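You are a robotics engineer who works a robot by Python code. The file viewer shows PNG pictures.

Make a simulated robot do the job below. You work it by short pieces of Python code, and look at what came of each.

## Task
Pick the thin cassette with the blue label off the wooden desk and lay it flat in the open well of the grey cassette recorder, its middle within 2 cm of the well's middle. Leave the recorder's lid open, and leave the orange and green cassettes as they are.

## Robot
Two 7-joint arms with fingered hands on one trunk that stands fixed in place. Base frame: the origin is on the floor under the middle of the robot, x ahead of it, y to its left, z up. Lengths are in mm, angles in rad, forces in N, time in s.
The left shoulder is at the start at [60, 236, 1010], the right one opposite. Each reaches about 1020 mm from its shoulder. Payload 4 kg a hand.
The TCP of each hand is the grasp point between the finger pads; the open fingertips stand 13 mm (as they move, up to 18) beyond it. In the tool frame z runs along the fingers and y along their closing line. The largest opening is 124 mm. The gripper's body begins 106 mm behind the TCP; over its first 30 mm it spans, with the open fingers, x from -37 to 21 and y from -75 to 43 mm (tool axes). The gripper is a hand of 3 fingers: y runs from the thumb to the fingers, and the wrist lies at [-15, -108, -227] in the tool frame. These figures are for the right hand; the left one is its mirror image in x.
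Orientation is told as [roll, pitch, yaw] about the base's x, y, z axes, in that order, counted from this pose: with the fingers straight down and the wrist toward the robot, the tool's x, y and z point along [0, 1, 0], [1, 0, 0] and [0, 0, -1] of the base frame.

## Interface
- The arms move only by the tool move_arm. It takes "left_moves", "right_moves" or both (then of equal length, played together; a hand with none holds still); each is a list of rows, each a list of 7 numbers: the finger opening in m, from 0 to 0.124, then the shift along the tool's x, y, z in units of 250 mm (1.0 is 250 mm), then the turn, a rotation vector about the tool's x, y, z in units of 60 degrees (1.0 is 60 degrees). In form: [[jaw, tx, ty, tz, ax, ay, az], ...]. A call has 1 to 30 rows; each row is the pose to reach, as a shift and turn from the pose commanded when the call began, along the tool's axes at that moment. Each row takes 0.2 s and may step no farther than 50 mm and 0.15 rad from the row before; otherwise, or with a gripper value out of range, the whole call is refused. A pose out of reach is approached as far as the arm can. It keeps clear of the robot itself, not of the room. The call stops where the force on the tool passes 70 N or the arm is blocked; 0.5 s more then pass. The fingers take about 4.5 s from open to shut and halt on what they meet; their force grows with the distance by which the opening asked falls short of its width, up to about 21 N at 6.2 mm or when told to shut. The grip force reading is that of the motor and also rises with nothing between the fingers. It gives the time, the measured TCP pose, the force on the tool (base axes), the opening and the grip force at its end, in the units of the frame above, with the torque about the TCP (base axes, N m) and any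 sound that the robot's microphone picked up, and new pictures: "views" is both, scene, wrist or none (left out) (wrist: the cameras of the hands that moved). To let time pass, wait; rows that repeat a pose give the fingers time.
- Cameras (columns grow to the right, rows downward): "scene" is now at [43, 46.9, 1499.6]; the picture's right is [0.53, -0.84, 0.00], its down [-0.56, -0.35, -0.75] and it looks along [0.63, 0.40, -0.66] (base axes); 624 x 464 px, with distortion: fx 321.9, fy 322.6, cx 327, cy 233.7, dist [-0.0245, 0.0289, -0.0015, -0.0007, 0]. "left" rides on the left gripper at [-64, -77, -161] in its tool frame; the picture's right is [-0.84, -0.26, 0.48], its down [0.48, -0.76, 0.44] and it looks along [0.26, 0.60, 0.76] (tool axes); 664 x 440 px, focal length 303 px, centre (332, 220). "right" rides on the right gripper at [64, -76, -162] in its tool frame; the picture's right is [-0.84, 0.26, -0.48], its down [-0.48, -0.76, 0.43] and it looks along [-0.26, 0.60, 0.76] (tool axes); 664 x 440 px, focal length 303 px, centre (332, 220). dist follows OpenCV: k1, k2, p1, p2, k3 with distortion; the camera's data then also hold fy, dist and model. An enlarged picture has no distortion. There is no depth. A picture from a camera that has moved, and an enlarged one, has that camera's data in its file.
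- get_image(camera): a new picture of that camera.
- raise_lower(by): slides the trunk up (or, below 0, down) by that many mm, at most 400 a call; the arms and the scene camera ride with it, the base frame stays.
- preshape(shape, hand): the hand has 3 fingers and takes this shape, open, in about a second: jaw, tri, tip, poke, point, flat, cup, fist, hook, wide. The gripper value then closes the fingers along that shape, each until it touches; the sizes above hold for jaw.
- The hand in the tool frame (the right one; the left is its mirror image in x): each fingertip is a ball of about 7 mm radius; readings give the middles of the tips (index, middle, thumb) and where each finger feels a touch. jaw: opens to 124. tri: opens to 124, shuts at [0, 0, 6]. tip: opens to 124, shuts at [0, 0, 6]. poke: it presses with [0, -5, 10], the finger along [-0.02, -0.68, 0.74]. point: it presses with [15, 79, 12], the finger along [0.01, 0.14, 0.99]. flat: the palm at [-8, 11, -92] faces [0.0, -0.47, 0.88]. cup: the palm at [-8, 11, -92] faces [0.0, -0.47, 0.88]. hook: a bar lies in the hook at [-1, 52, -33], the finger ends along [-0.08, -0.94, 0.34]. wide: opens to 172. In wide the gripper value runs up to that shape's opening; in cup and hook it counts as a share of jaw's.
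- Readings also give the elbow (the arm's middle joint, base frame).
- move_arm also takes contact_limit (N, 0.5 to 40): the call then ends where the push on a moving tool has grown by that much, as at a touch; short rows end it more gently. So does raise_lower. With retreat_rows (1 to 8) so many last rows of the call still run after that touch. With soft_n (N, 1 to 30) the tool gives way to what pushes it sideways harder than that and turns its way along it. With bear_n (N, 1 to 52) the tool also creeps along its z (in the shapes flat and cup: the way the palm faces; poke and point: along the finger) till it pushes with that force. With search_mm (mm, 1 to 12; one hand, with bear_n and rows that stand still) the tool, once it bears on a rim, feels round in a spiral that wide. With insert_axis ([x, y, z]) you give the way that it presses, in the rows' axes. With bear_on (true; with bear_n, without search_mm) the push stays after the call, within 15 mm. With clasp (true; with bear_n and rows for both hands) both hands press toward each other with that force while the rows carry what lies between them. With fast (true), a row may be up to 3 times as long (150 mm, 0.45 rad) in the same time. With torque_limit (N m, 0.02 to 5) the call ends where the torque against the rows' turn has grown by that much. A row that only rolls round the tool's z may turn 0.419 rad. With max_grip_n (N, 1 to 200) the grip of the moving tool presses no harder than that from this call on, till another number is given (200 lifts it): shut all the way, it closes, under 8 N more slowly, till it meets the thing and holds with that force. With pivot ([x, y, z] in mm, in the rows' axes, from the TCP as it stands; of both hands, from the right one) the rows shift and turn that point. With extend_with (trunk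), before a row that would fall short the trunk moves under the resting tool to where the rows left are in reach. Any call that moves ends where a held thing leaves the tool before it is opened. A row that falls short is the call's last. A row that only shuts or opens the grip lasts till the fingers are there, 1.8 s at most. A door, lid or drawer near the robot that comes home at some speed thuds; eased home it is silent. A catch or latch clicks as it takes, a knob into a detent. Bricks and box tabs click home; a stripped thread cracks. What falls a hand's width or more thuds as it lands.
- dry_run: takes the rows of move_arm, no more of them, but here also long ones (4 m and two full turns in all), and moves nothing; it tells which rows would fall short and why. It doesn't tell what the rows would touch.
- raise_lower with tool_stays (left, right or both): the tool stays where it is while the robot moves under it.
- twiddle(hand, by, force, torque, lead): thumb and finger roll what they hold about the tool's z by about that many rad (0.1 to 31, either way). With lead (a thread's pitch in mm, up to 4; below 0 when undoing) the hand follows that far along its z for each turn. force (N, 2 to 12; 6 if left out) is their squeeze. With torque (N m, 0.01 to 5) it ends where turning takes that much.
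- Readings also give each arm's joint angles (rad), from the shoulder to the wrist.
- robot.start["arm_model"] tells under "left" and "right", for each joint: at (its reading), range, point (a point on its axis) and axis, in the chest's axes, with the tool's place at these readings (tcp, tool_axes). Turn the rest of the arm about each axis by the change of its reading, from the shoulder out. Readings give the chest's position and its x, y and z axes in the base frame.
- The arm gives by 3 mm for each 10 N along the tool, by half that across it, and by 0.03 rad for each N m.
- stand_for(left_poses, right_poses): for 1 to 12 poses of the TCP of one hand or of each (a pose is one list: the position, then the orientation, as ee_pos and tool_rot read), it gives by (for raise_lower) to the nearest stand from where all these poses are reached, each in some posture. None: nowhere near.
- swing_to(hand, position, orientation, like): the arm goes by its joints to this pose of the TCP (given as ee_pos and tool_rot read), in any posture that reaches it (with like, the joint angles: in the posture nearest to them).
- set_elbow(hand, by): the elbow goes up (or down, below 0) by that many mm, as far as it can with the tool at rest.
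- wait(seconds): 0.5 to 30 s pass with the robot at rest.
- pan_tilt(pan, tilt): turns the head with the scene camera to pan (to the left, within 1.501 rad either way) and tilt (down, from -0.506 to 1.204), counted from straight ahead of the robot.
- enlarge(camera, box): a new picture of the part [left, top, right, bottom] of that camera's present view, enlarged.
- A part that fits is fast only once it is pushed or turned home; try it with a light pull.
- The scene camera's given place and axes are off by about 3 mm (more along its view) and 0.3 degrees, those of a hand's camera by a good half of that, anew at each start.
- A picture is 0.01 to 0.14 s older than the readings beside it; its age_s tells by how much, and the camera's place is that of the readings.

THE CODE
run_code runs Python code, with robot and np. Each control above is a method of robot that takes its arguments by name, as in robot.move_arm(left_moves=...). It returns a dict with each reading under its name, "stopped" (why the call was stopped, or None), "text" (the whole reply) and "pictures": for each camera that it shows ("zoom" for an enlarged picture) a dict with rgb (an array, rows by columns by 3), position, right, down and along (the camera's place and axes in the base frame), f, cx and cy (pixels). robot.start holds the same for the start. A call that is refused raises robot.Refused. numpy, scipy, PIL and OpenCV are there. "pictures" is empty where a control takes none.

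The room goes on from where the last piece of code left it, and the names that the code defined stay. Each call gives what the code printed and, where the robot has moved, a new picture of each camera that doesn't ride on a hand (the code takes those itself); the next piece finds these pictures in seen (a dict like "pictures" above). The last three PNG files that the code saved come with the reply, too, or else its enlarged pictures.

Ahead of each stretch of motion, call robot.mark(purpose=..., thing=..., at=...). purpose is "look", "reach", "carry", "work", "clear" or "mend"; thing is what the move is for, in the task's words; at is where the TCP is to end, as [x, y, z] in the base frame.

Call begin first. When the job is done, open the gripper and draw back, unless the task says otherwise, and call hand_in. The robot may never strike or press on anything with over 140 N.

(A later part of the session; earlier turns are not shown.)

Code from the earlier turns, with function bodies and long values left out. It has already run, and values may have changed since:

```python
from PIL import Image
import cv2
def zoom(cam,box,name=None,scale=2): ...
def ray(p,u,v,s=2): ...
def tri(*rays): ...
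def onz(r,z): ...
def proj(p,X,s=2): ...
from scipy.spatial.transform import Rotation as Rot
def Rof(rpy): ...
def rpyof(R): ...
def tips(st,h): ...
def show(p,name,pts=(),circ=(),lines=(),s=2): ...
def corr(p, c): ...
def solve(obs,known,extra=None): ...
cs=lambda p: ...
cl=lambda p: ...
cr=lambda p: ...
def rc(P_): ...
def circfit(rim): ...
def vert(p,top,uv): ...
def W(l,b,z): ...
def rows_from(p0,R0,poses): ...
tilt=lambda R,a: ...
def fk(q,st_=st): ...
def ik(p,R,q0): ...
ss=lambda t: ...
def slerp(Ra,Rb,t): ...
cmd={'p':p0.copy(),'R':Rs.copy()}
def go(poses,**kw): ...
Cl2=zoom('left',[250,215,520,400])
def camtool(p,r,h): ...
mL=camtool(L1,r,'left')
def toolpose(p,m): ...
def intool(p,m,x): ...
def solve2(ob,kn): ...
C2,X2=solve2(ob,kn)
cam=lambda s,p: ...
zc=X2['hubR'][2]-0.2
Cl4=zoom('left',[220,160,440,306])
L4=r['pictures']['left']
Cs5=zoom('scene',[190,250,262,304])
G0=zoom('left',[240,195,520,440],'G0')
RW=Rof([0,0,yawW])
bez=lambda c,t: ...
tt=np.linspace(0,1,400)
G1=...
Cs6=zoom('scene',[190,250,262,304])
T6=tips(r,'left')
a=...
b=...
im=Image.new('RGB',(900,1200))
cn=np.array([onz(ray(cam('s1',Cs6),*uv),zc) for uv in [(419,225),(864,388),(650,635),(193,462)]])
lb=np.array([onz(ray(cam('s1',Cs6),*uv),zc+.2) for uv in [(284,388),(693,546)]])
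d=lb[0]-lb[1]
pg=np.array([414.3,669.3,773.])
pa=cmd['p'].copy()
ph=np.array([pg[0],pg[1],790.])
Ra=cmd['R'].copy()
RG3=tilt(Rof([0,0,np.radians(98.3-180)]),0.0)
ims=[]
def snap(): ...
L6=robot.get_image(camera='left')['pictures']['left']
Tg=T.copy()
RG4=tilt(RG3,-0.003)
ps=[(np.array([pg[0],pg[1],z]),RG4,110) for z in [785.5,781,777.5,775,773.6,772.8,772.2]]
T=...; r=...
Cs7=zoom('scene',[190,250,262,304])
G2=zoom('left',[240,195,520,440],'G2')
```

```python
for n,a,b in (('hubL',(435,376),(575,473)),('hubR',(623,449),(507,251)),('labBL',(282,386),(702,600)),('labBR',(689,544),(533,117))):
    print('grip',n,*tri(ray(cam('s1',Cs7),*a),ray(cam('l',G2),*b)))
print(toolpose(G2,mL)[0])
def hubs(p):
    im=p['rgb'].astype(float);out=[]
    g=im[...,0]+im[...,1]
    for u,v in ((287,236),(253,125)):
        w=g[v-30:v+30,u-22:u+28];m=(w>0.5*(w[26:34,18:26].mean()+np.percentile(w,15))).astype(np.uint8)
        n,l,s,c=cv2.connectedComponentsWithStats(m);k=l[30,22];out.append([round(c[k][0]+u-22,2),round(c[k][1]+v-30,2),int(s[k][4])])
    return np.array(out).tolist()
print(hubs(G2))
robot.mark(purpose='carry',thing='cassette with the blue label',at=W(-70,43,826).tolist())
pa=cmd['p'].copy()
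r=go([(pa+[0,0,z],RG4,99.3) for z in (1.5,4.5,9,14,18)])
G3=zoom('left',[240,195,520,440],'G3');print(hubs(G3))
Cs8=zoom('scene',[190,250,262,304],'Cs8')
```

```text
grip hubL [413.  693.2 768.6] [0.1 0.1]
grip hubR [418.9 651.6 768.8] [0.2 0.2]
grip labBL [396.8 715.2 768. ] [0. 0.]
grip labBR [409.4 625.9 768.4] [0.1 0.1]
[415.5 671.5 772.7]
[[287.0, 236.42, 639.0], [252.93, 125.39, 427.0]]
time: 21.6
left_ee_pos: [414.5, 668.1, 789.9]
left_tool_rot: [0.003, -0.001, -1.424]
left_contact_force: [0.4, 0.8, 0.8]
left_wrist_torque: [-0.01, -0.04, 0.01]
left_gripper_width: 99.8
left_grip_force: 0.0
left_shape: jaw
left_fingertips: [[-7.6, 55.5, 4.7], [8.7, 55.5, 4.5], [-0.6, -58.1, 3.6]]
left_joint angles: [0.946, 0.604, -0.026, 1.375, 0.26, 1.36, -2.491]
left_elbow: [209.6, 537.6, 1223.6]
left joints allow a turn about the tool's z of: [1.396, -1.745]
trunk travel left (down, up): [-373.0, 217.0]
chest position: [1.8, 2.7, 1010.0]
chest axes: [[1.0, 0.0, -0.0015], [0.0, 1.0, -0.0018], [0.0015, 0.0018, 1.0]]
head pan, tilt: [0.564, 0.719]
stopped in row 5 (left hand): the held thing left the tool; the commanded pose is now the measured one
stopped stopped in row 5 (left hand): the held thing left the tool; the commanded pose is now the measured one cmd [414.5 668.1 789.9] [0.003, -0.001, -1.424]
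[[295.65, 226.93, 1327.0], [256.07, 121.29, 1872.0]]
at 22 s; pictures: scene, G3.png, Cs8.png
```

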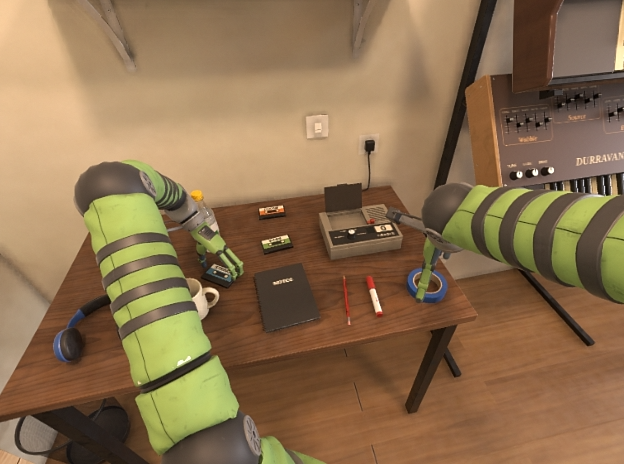

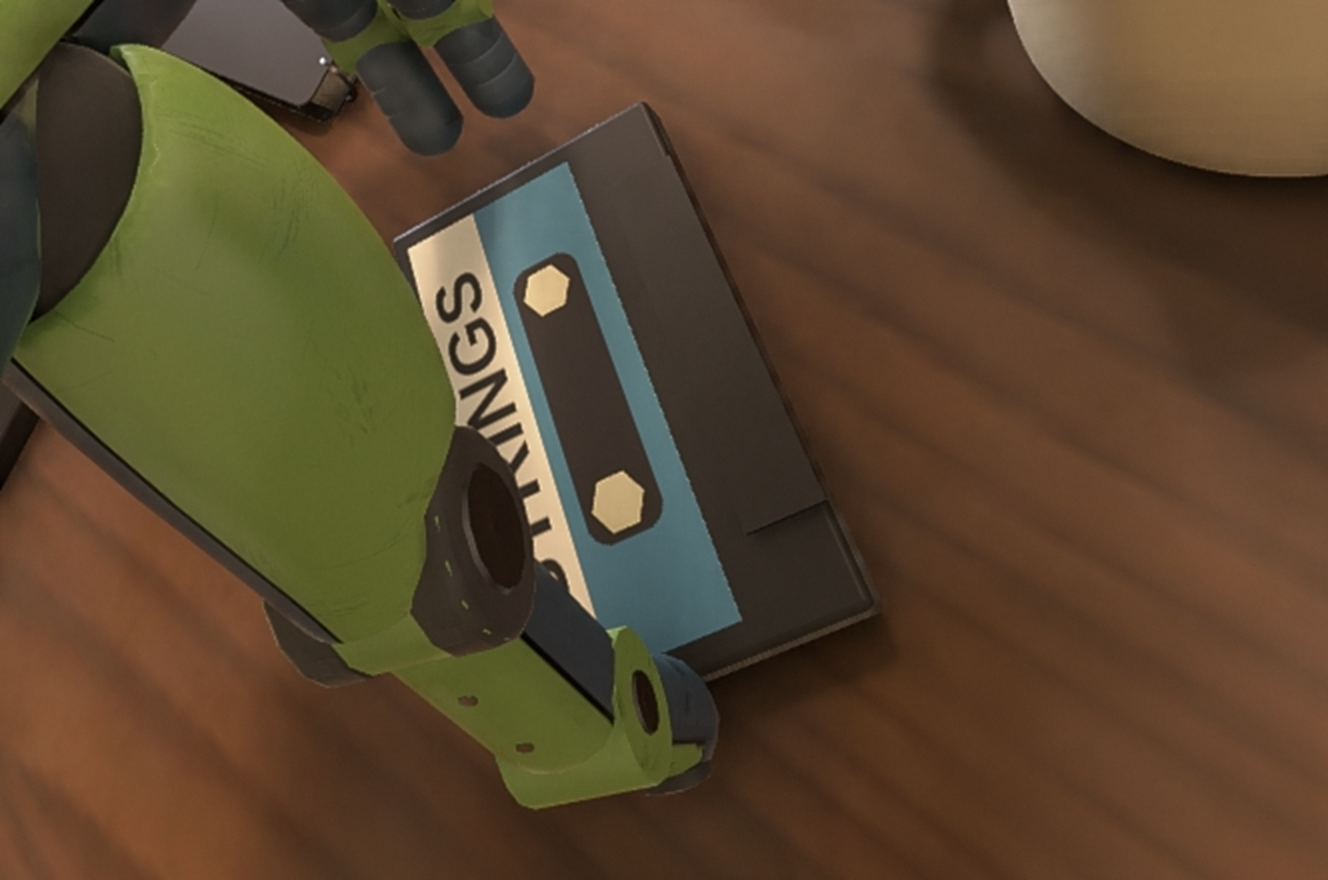

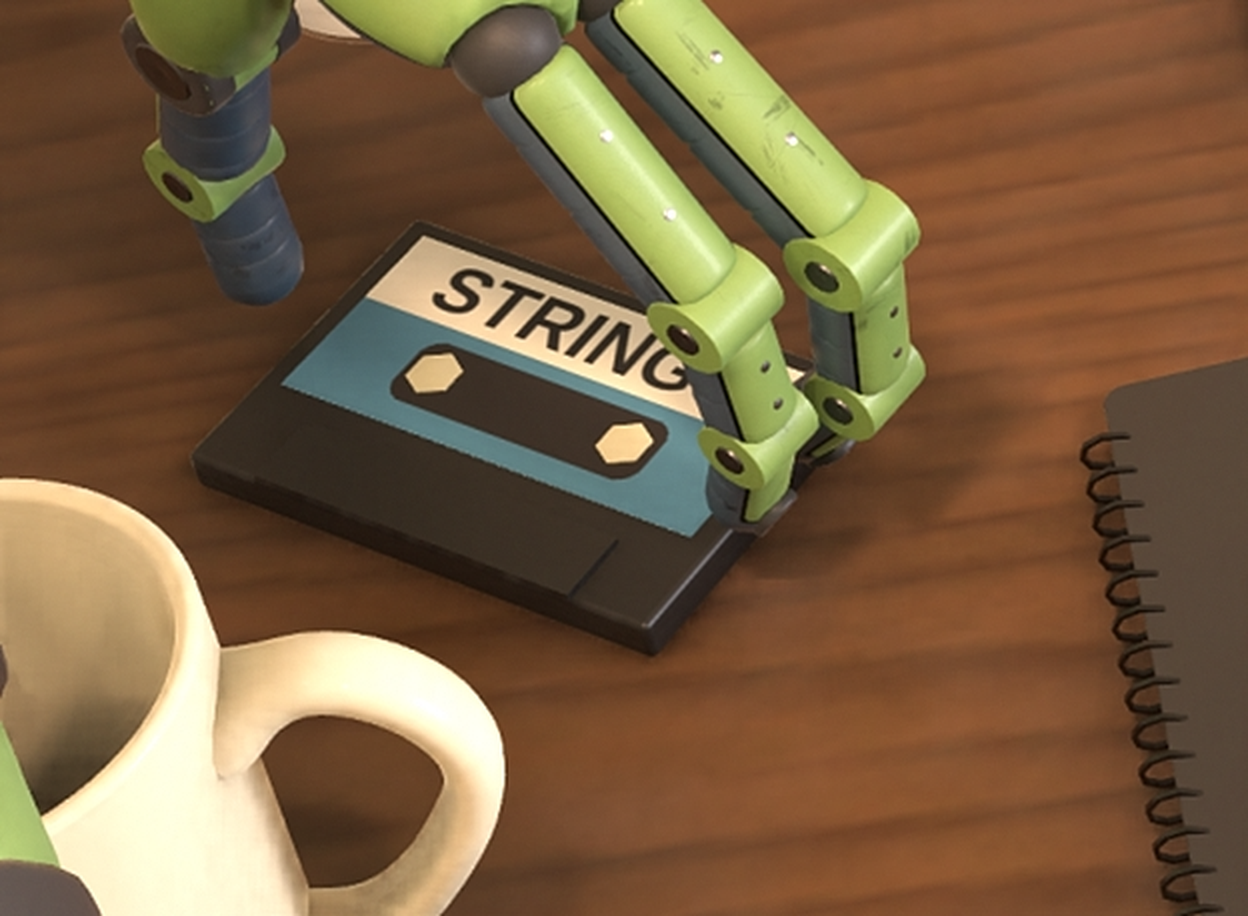

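```python
def crop(p,box,k,gam=0.6):
    im=Image.fromarray(p['rgb']).crop(box);return im.resize((im.width*k,im.height*k),Image.BICUBIC).point(lambda v:min(255,int(255*(v/255)**gam)))
im=Image.new('RGB',(1280,960))
im.paste(crop(Cl4,(400,310,480,370),8),(0,0))
im.paste(crop(Cs8,(285,280,365,340),8),(640,0))
im.paste(crop(Cs8,(75,205,155,265),8),(0,480))
im.paste(crop(Cl4,(300,20,380,80),8),(640,480))
im.save('corners.png')
Ft=zoom('left',[280,180,370,240]);crop(Ft,(0,0,664,440),2).save('Ft.png')
St=zoom('scene',[222,266,254,290]);crop(St,(0,0,624,458),2).save('St.png')
# camera height over the label plane from the label's length
Lab=np.linalg.norm(X2['labBL']-X2['labBR']);print(Lab)
def relpose(p,a,b):
    q=cam('l',p);t,R=toolpose(p,mL)
    A=onz(ray(q,*a),769);B=onz(ray(q,*b),769);s=Lab/np.linalg.norm(A-B);o=q['position']
    return R.T@(o+(A-o)*s-t),R.T@(o+(B-o)*s-t)
print('desk touch',relpose(L4,(779,721),(686,455)))
print('grip2',relpose(G2,(702,600),(533,117)))
print('now',relpose(G3,(742,620),(568,161)))
print('hover1',relpose(Cl2,(778,744),(561,176)))
print('G1',relpose(G1,(686,731),(531,347)))
```

```text
89.67915102713438
desk touch (array([-11.5, -45. ,   4.8]), array([-12.3,  44.7,   4.5]))
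grip2 (array([-12.3, -46.3,   3.1]), array([-13.1,  43.4,   3.3]))
now (array([-12.1, -47.9,  20.4]), array([-11.8,  41.8,  20.6]))
hover1 (array([ -9.3, -47.8,  43.2]), array([-9.7, 41.9, 43.5]))
G1 (array([-14.6, -60.2,  46.9]), array([-15.1,  29.5,  46.2]))
at 22 s; pictures: corners.png, Ft.png, St.png
```

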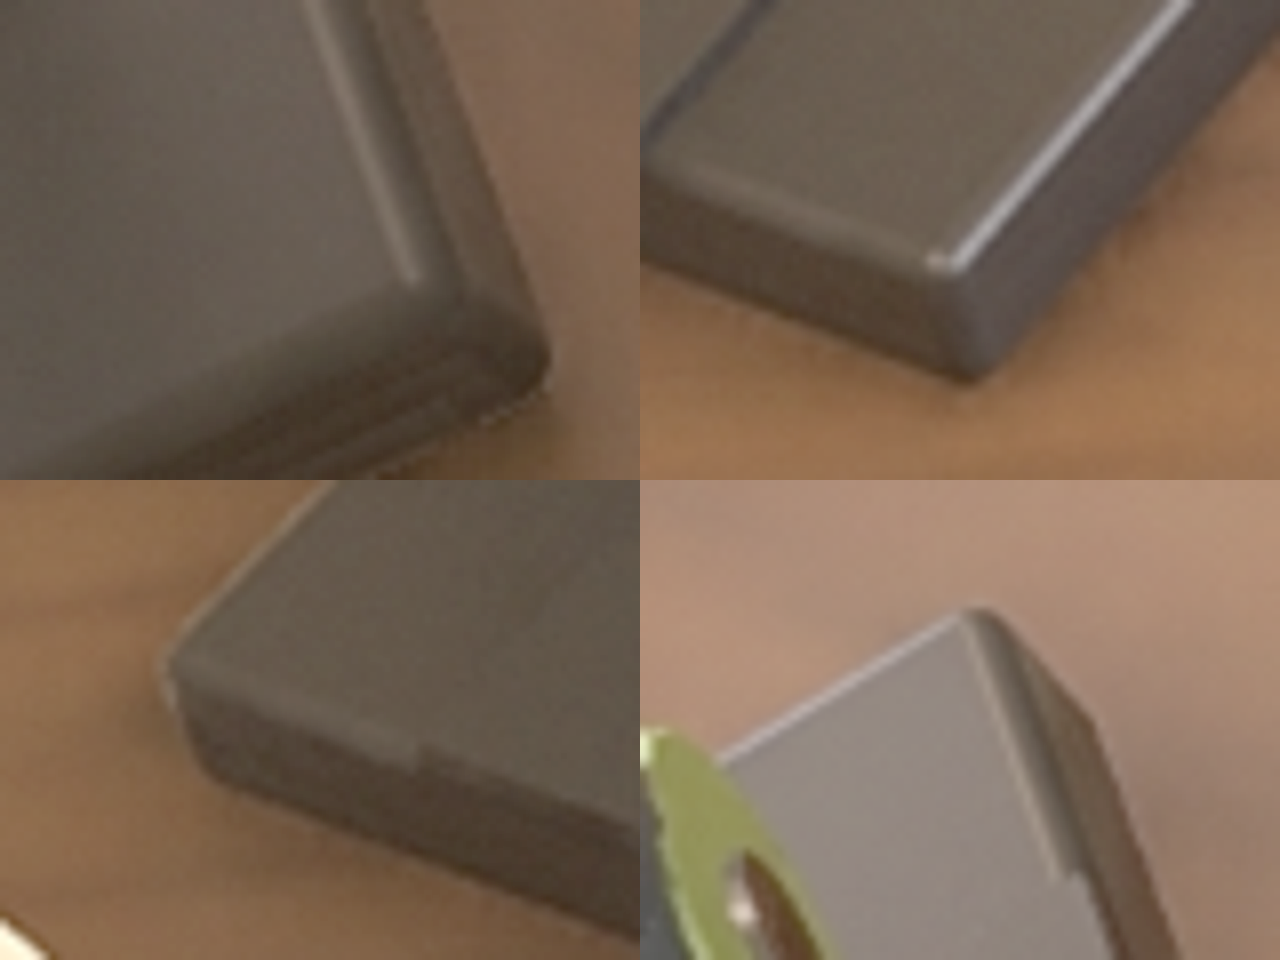

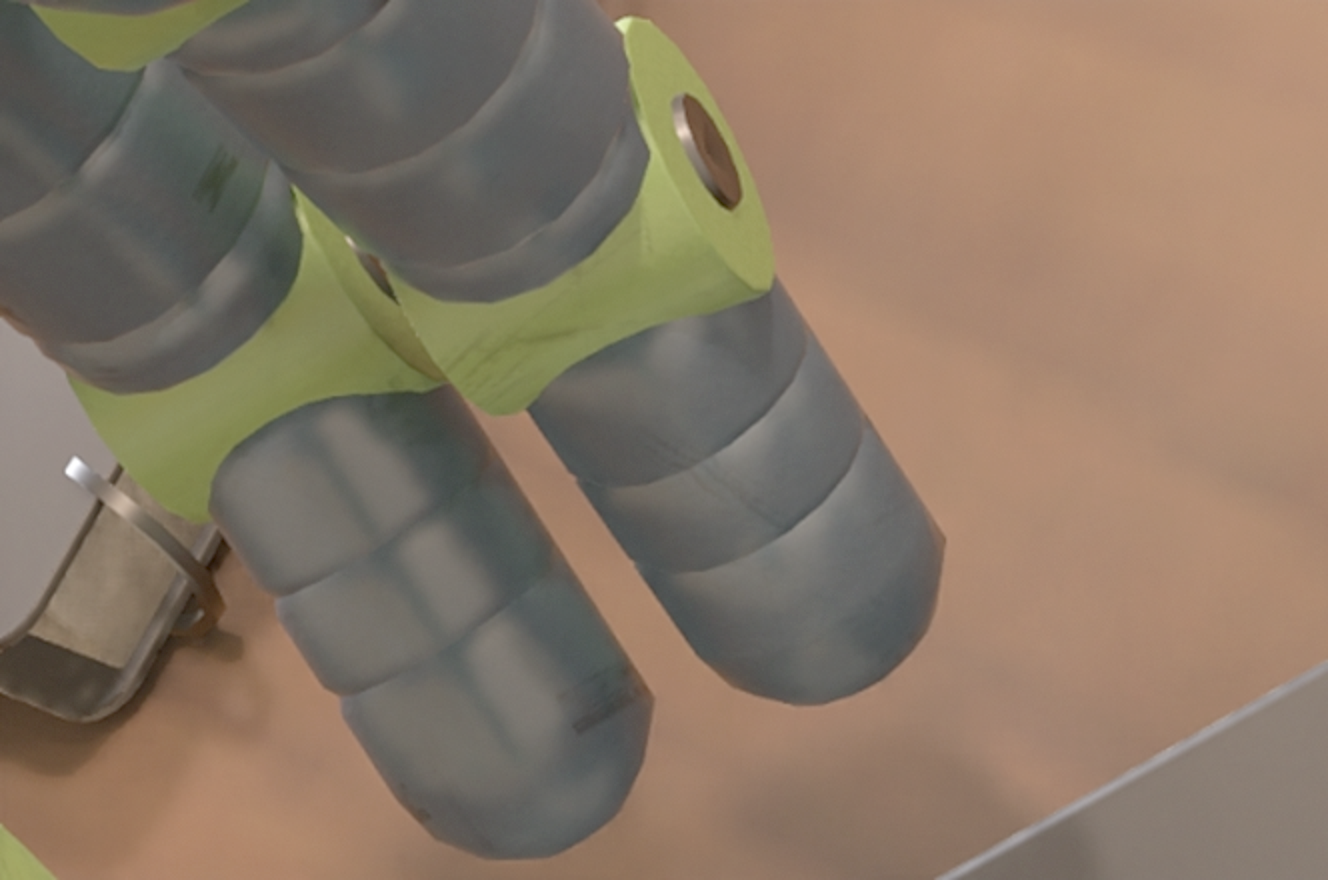

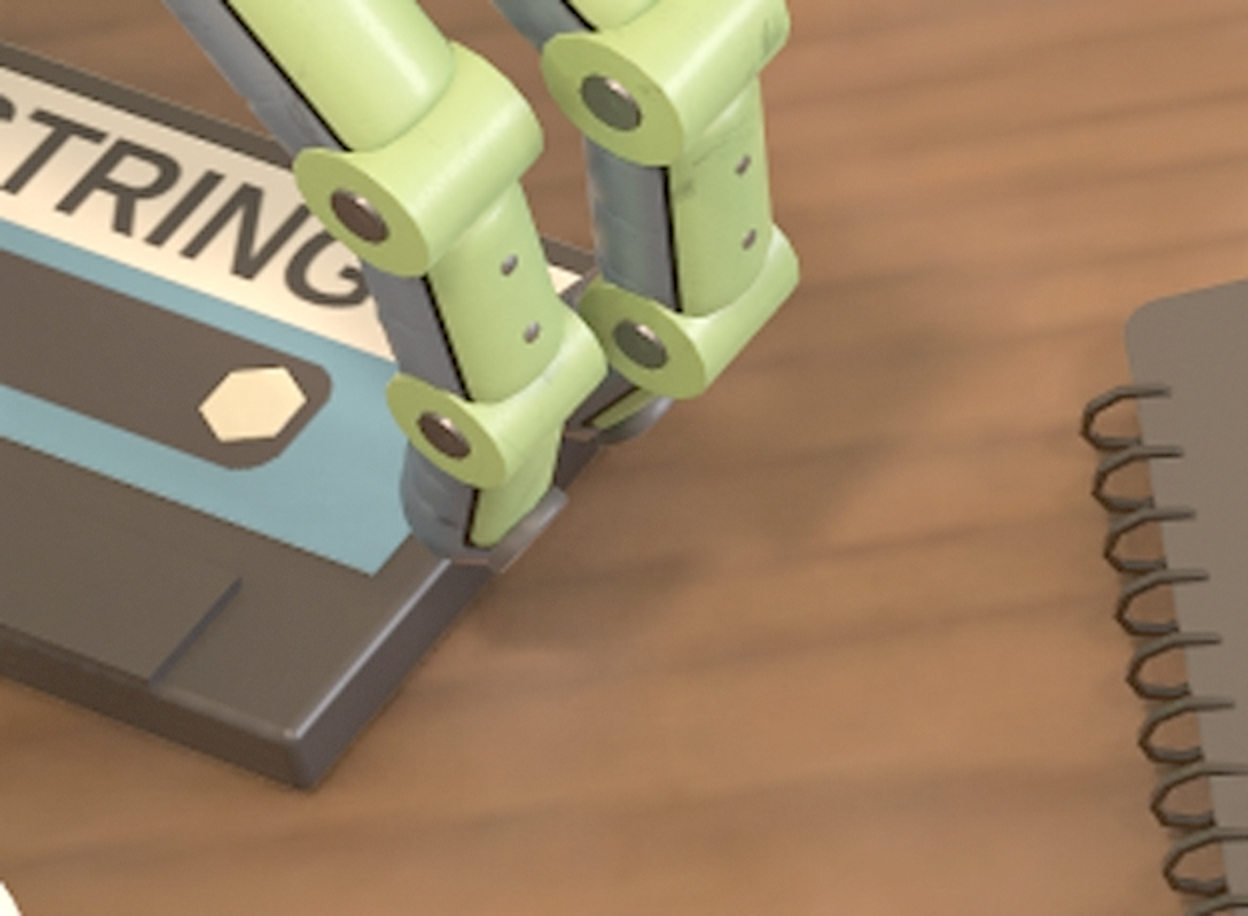

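```python
pa=cmd['p'].copy();Ra=cmd['R'].copy()
RG5=tilt(Ra,-0.007)@Rot.from_rotvec([0,-0.002,0]).as_matrix()
pb=pa+Ra@np.array([-0.5,-1.8,0])
robot.mark(purpose='mend',thing='cassette with the blue label',at=[float(pb[0]),float(pb[1]),771.5])
ps=[(np.array([pb[0],pb[1],z]),RG5,106) for z in [788,785,781,777,774.5,773.2,772.4,771.7,771,770.3,769.6,768.9]]
r=go(ps,contact_limit=4.5)
G4=zoom('left',[240,195,520,440],'G4');Cs9=zoom('scene',[190,250,262,304],'Cs9');print(hubs(G4))
```

```text
time: 24.7
left_ee_pos: [413.6, 671.9, 772.0]
left_tool_rot: [0.005, -0.015, -1.424]
left_contact_force: [-0.5, -1.2, 2.2]
left_wrist_torque: [-0.12, -0.03, -0.05]
left_gripper_width: 106.6
left_grip_force: 0.1
left_shape: jaw
left_fingertips: [[-8.3, 60.4, 4.7], [8.3, 59.6, 4.6], [-0.1, -61.3, 3.7]]
left_touch: [-, [9.7, 61.0, 13.0], [-0.1, -61.6, 11.3]]
left_joint angles: [0.962, 0.639, -0.021, 1.36, 0.267, 1.351, -2.51]
left_elbow: [212.5, 544.4, 1214.4]
left joints allow a turn about the tool's z of: [1.396, -1.745]
trunk travel left (down, up): [-373.0, 217.0]
chest position: [1.7, 2.6, 1009.9]
chest axes: [[1.0, 0.0, -0.0014], [0.0, 1.0, -0.0017], [0.0014, 0.0017, 1.0]]
head pan, tilt: [0.564, 0.719]
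stopped in row 12 (left hand): the force on the tool changed by as much as was asked; the commanded pose now lies on the row's line, as far along as the tool got
stopped stopped in row 12 (left hand): the force on the tool changed by as much as was asked; the commanded pose now lies on the row's line, as far along as the tool got cmd [413.6 671.9 772. ] [0.005, -0.015, -1.424]
[[283.18, 236.77, 630.0], [249.07, 126.66, 423.0]]
at 25 s; pictures: scene, G4.png, Cs9.png
```

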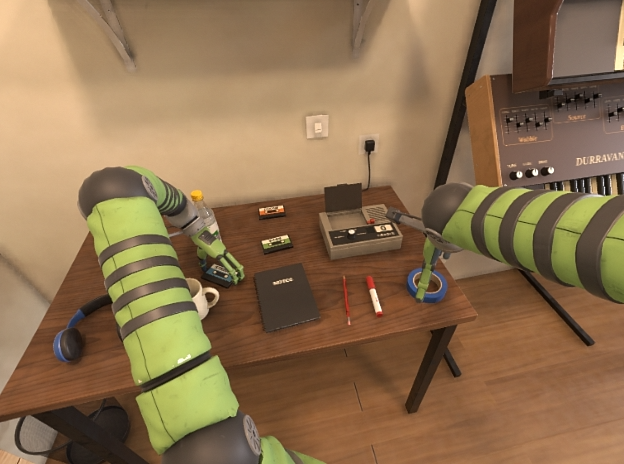

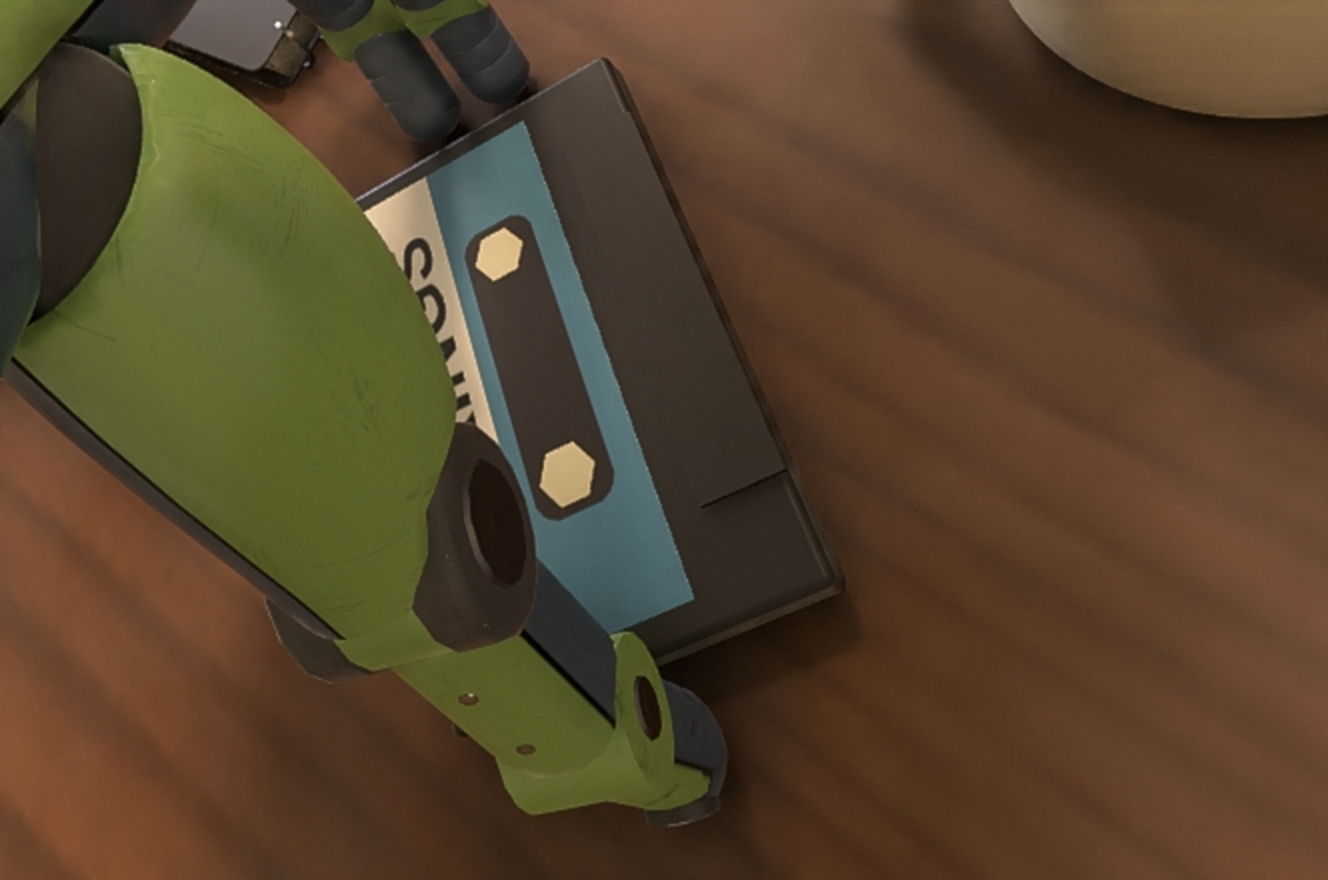

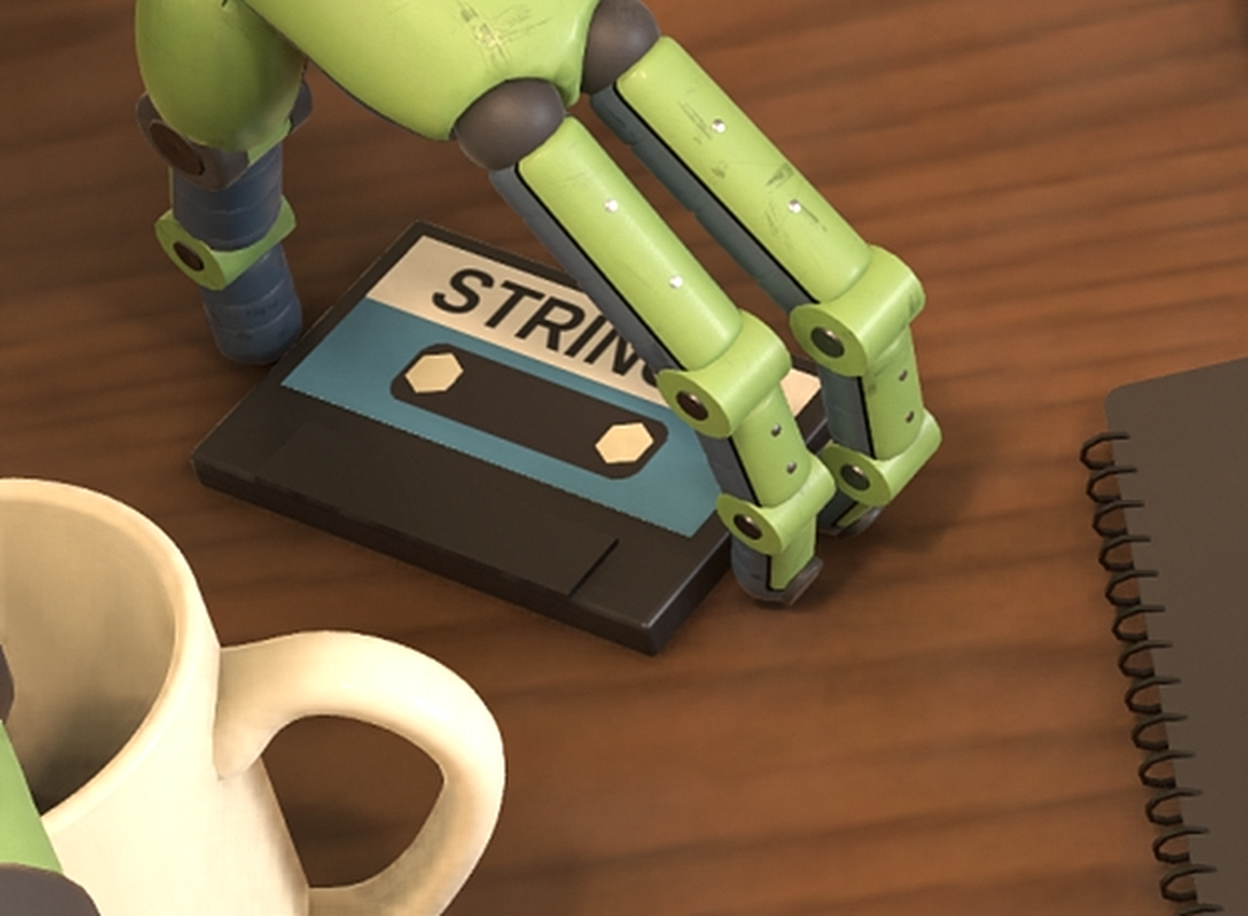

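```python
r=go([(cmd['p'],cmd['R'],95)]*2,max_grip_n=7)
G5=zoom('left',[240,195,520,440],'G5');Cs10=zoom('scene',[190,250,262,304],'Cs10');print(hubs(G5))
```

```text
time: 25.8
left_ee_pos: [413.1, 671.4, 772.2]
left_tool_rot: [0.0, -0.006, -1.424]
left_contact_force: [-0.5, -0.4, 1.9]
left_mean force: [-0.05, -0.75, 1.94]
left_wrist_torque: [-0.01, -0.01, 0.03]
left_gripper_width: 98.4
left_grip_force: 6.7
left_shape: jaw
left_fingertips: [[-8.0, 53.9, 4.8], [9.3, 55.7, 4.4], [-0.1, -55.7, 4.5]]
left_touch: [[-7.2, 48.4, 5.0], [9.2, 51.6, 8.8], [0.9, -51.9, 4.8]]
left_joint angles: [0.956, 0.635, -0.024, 1.367, 0.262, 1.344, -2.505]
left_elbow: [214.1, 543.7, 1216.8]
left joints allow a turn about the tool's z of: [1.396, -1.745]
trunk travel left (down, up): [-373.0, 217.0]
chest position: [1.8, 2.6, 1010.0]
chest axes: [[1.0, 0.0, -0.0015], [0.0, 1.0, -0.0017], [0.0015, 0.0017, 1.0]]
head pan, tilt: [0.564, 0.719]
stopped None cmd [413.6 671.9 772. ] [0.005, -0.015, -1.424]
[[282.26, 237.02, 629.0], [248.3, 126.65, 427.0]]
at 26 s; pictures: scene, G5.png, Cs10.png
```

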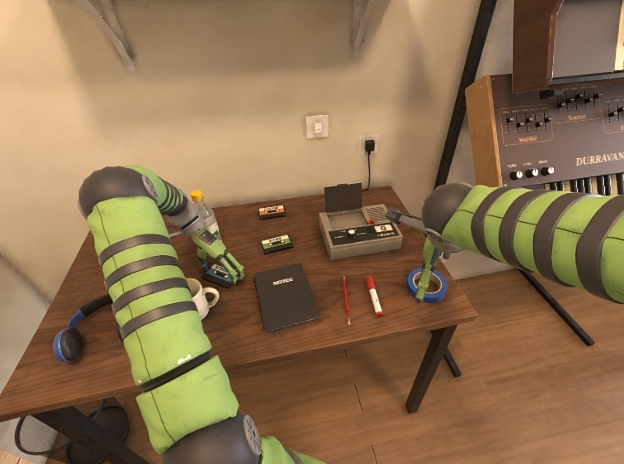

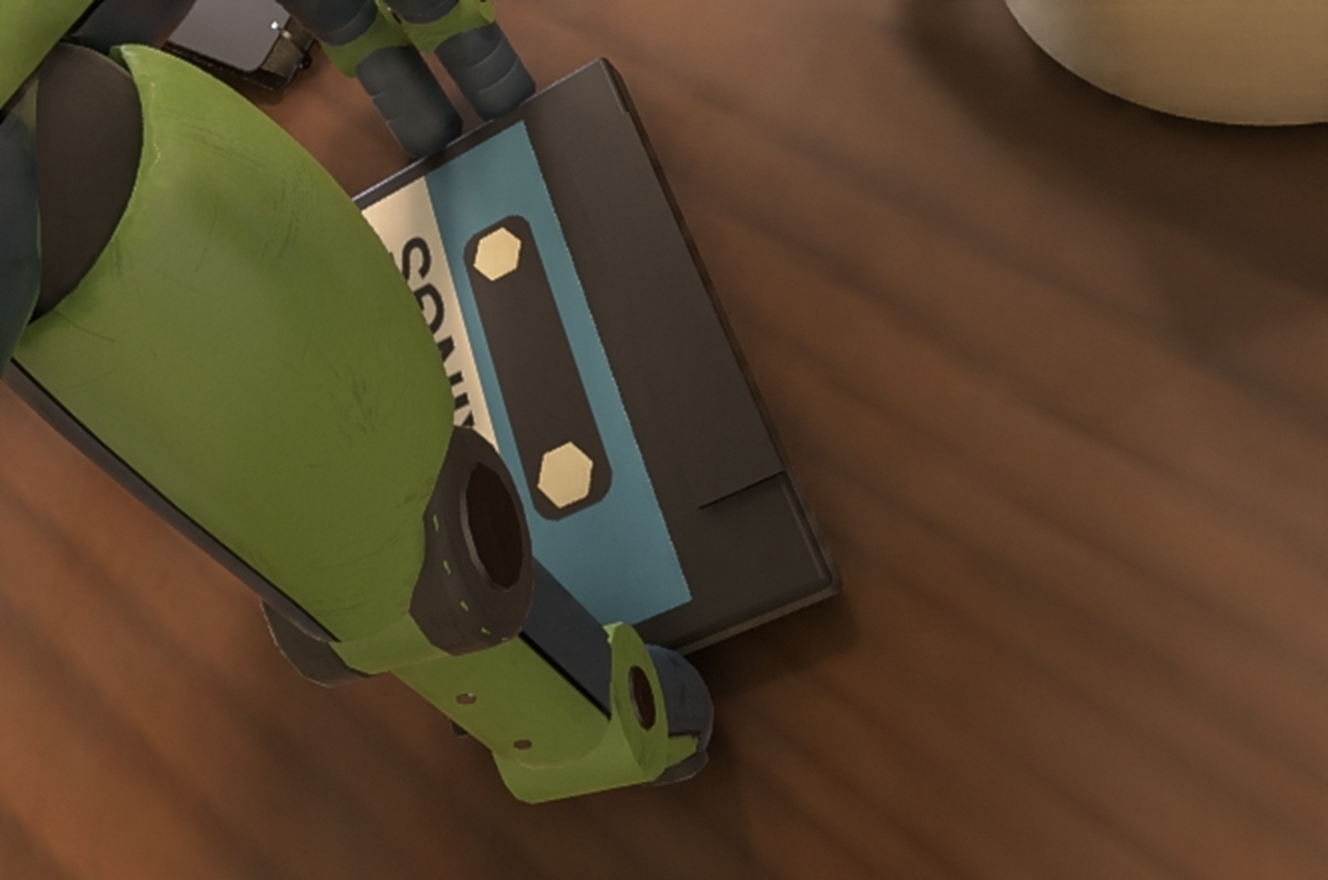

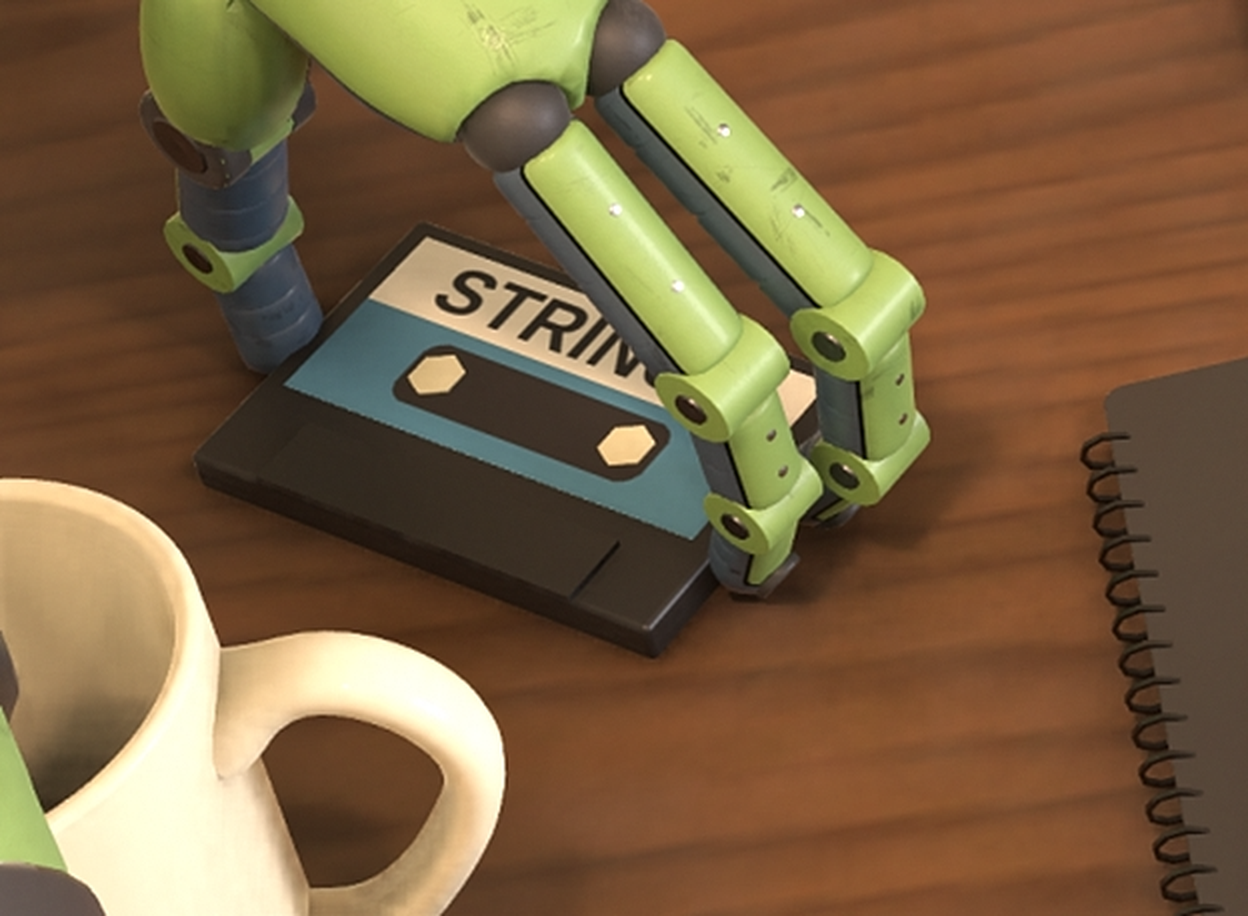

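```python
cmd['p']=np.array([413.5,671.0,771.6]);cmd['R']=RG5.copy()
robot.mark(purpose='carry',thing='cassette with the blue label',at=W(-70,43,826).tolist())
pa=cmd['p'].copy()
r=go([(pa+[0,0,z],RG5,95) for z in (0.7,1.8,3.2,4.8,6.5)])
G6=zoom('left',[240,195,520,440],'G6');print(hubs(G5),hubs(G6))
Cs11=zoom('scene',[190,250,262,304],'Cs11')
e=robot.enlarge(camera='left',box=[240,195,520,440]);print(e.get('time'),hubs(e['pictures']['zoom']))
```

```text
time: 27.4
left_ee_pos: [414.2, 669.1, 778.8]
left_tool_rot: [0.001, -0.007, -1.424]
left_contact_force: [0.8, -0.1, -0.8]
left_wrist_torque: [0.01, 0.0, 0.02]
left_gripper_width: 94.8
left_grip_force: 1.6
left_shape: jaw
left_fingertips: [[-8.2, 54.1, 4.3], [9.1, 54.9, 5.0], [0.5, -57.1, 3.6]]
left_touch: [[-8.4, 48.4, 3.8], [8.3, 48.7, 4.0], [-0.1, -50.9, 3.2]]
left_joint angles: [0.955, 0.628, -0.023, 1.365, 0.26, 1.353, -2.499]
left_elbow: [213.3, 544.6, 1217.2]
left joints allow a turn about the tool's z of: [1.396, -1.745]
trunk travel left (down, up): [-373.0, 217.0]
chest position: [1.8, 2.7, 1010.0]
chest axes: [[1.0, 0.0, -0.0015], [0.0, 1.0, -0.0018], [0.0015, 0.0018, 1.0]]
head pan, tilt: [0.564, 0.719]
stopped None cmd [413.5 671.  778.1] [0.001, -0.008, -1.424]
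[[282.26, 237.02, 629.0], [248.3, 126.65, 427.0]] [[282.0, 238.48, 635.0], [248.73, 127.47, 426.0]]
None [[282.0, 238.48, 635.0], [248.74, 127.45, 427.0]]
at 27 s; pictures: scene, G6.png, Cs11.png
```

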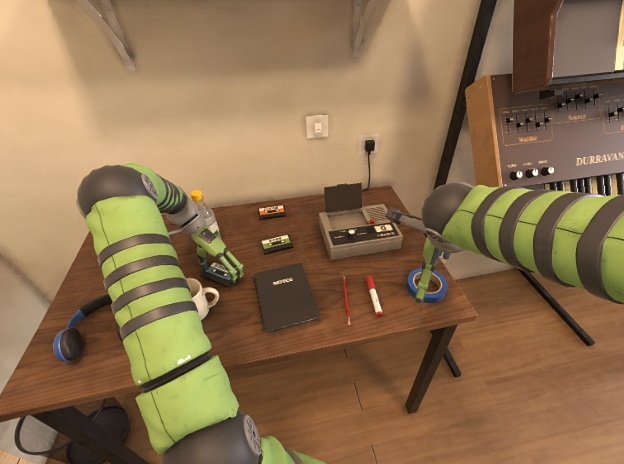

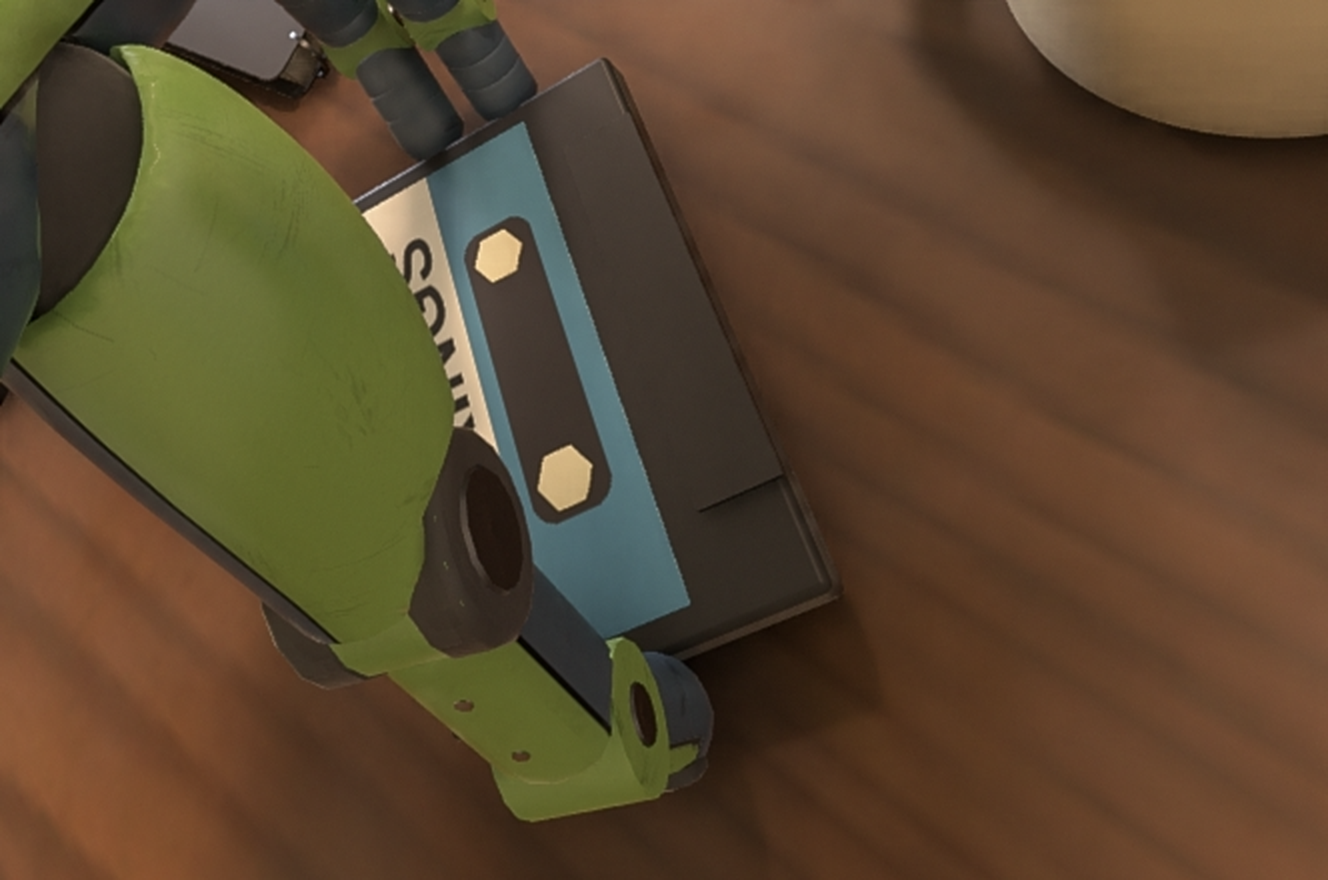

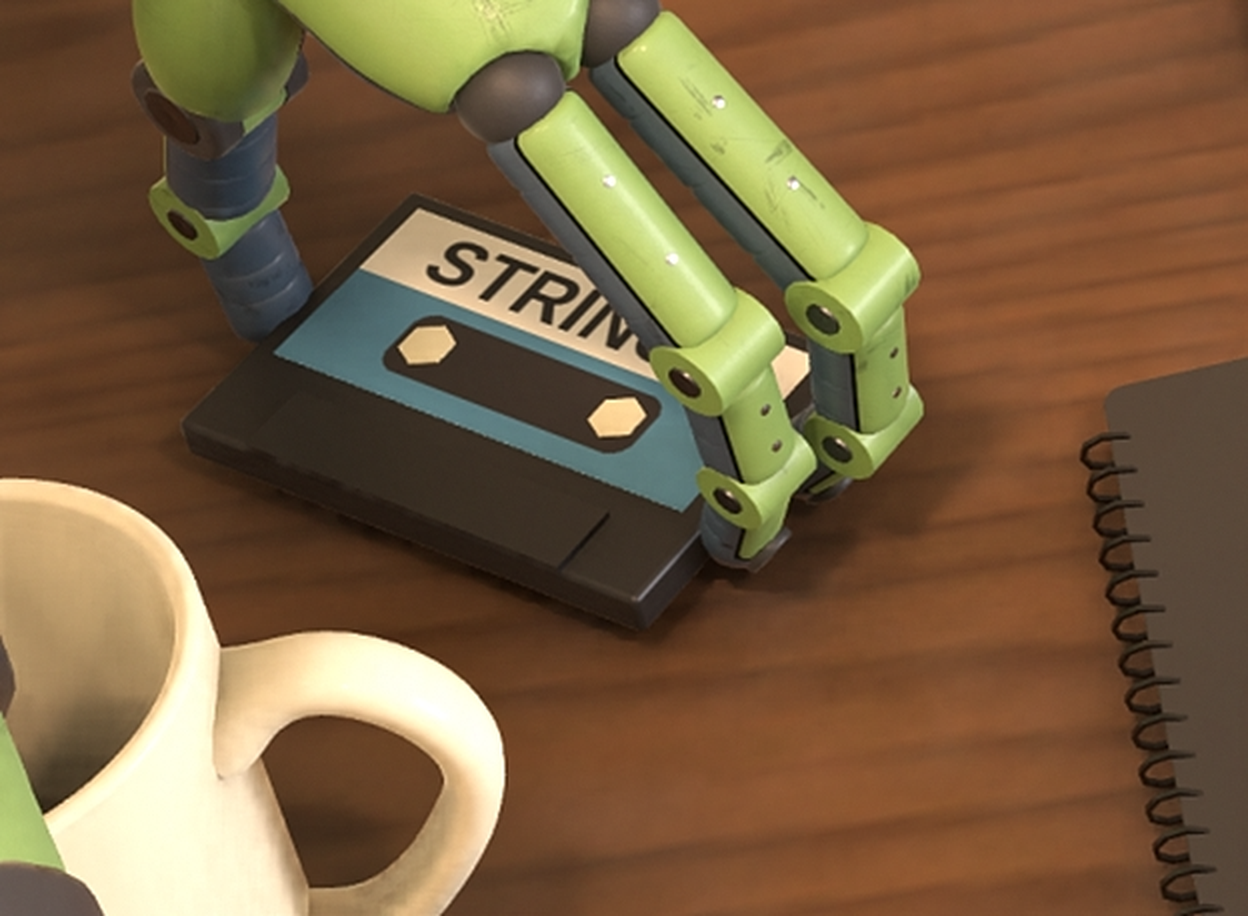

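```python
pa=cmd['p'].copy();Ra=cmd['R'].copy()
pe=W(-68,42,850);Re=tilt(RW,-0.06)
ctrl=np.array([pa,pa+[0,0,18],W(290,-85,795),W(190,-90,860),W(90,-50,890),W(-10,30,880),pe+[0,0,28],pe])
B=np.array([bez(ctrl,t) for t in tt]);sl=np.r_[0,np.cumsum(np.linalg.norm(np.diff(B,axis=0),axis=1))]
def along(s):
    return (bez(ctrl,np.interp(s*sl[-1],sl,tt)),slerp(Ra,Re,ss(np.clip((s-0.02)/0.9,0,1))),95)
print([rc(along(s)[0]) for s in np.linspace(0,1,21)])
s1=0.16
r=go([along(s1*ss(i/9)) for i in range(1,10)])
G7=zoom('left',[240,195,520,440],'G7');print(hubs(G6),hubs(G7))
```

```text
[array([364.9, -75. , 778.1]), array([345.9, -76.9, 791.1]), array([323.3, -78.1, 799.3]), array([300.5, -78.2, 807.4]), array([277.8, -77.2, 815.4]), array([255.2, -75.2, 823.2]), array([232.5, -72.1, 830.9]), array([209.9, -68. , 838.2]), array([187.4, -62.9, 845.1]), array([165. , -56.8, 851.5]), array([142.6, -49.9, 857.2]), array([120.4, -42.1, 862.3]), array([ 98.3, -33.6, 866.6]), array([ 76.3, -24.3, 870.1]), array([ 54.5, -14.6, 872.7]), array([ 32.7,  -4.3, 874.4]), array([ 11. ,   6.2, 875.1]), array([-10.6,  16.8, 874.5]), array([-32.1,  27.3, 872.1]), array([-53.5,  36.8, 866.4]), array([-68.,  42., 850.])]
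time: 29.6
left_ee_pos: [460.5, 618.9, 807.9]
left_tool_rot: [-0.003, -0.013, -1.384]
left_contact_force: [-0.3, 1.0, 0.3]
left_wrist_torque: [-0.01, -0.03, 0.01]
left_gripper_width: 95.4
left_grip_force: 1.8
left_shape: jaw
left_fingertips: [[-7.6, 55.0, 4.9], [9.1, 54.9, 5.0], [0.5, -57.1, 3.6]]
left_touch: [[-8.0, 49.3, 5.5], [9.8, 49.3, 4.3], [0.3, -50.8, 3.3]]
left_joint angles: [0.86, 0.567, 0.005, 1.435, 0.288, 1.304, -2.361]
left_elbow: [219.8, 519.5, 1242.5]
left joints allow a turn about the tool's z of: [1.571, -1.745]
trunk travel left (down, up): [-373.0, 217.0]
chest position: [1.9, 2.6, 1010.0]
chest axes: [[1.0, 0.0, -0.0016], [0.0, 1.0, -0.0017], [0.0016, 0.0017, 1.0]]
head pan, tilt: [0.564, 0.719]
stopped None cmd [460.  620.2 809. ] [0.002, -0.011, -1.382]
[[282.0, 238.48, 635.0], [248.73, 127.47, 426.0]] [[282.61, 238.2, 635.0], [248.7, 127.72, 421.0]]
at 30 s; pictures: scene, G7.png
```

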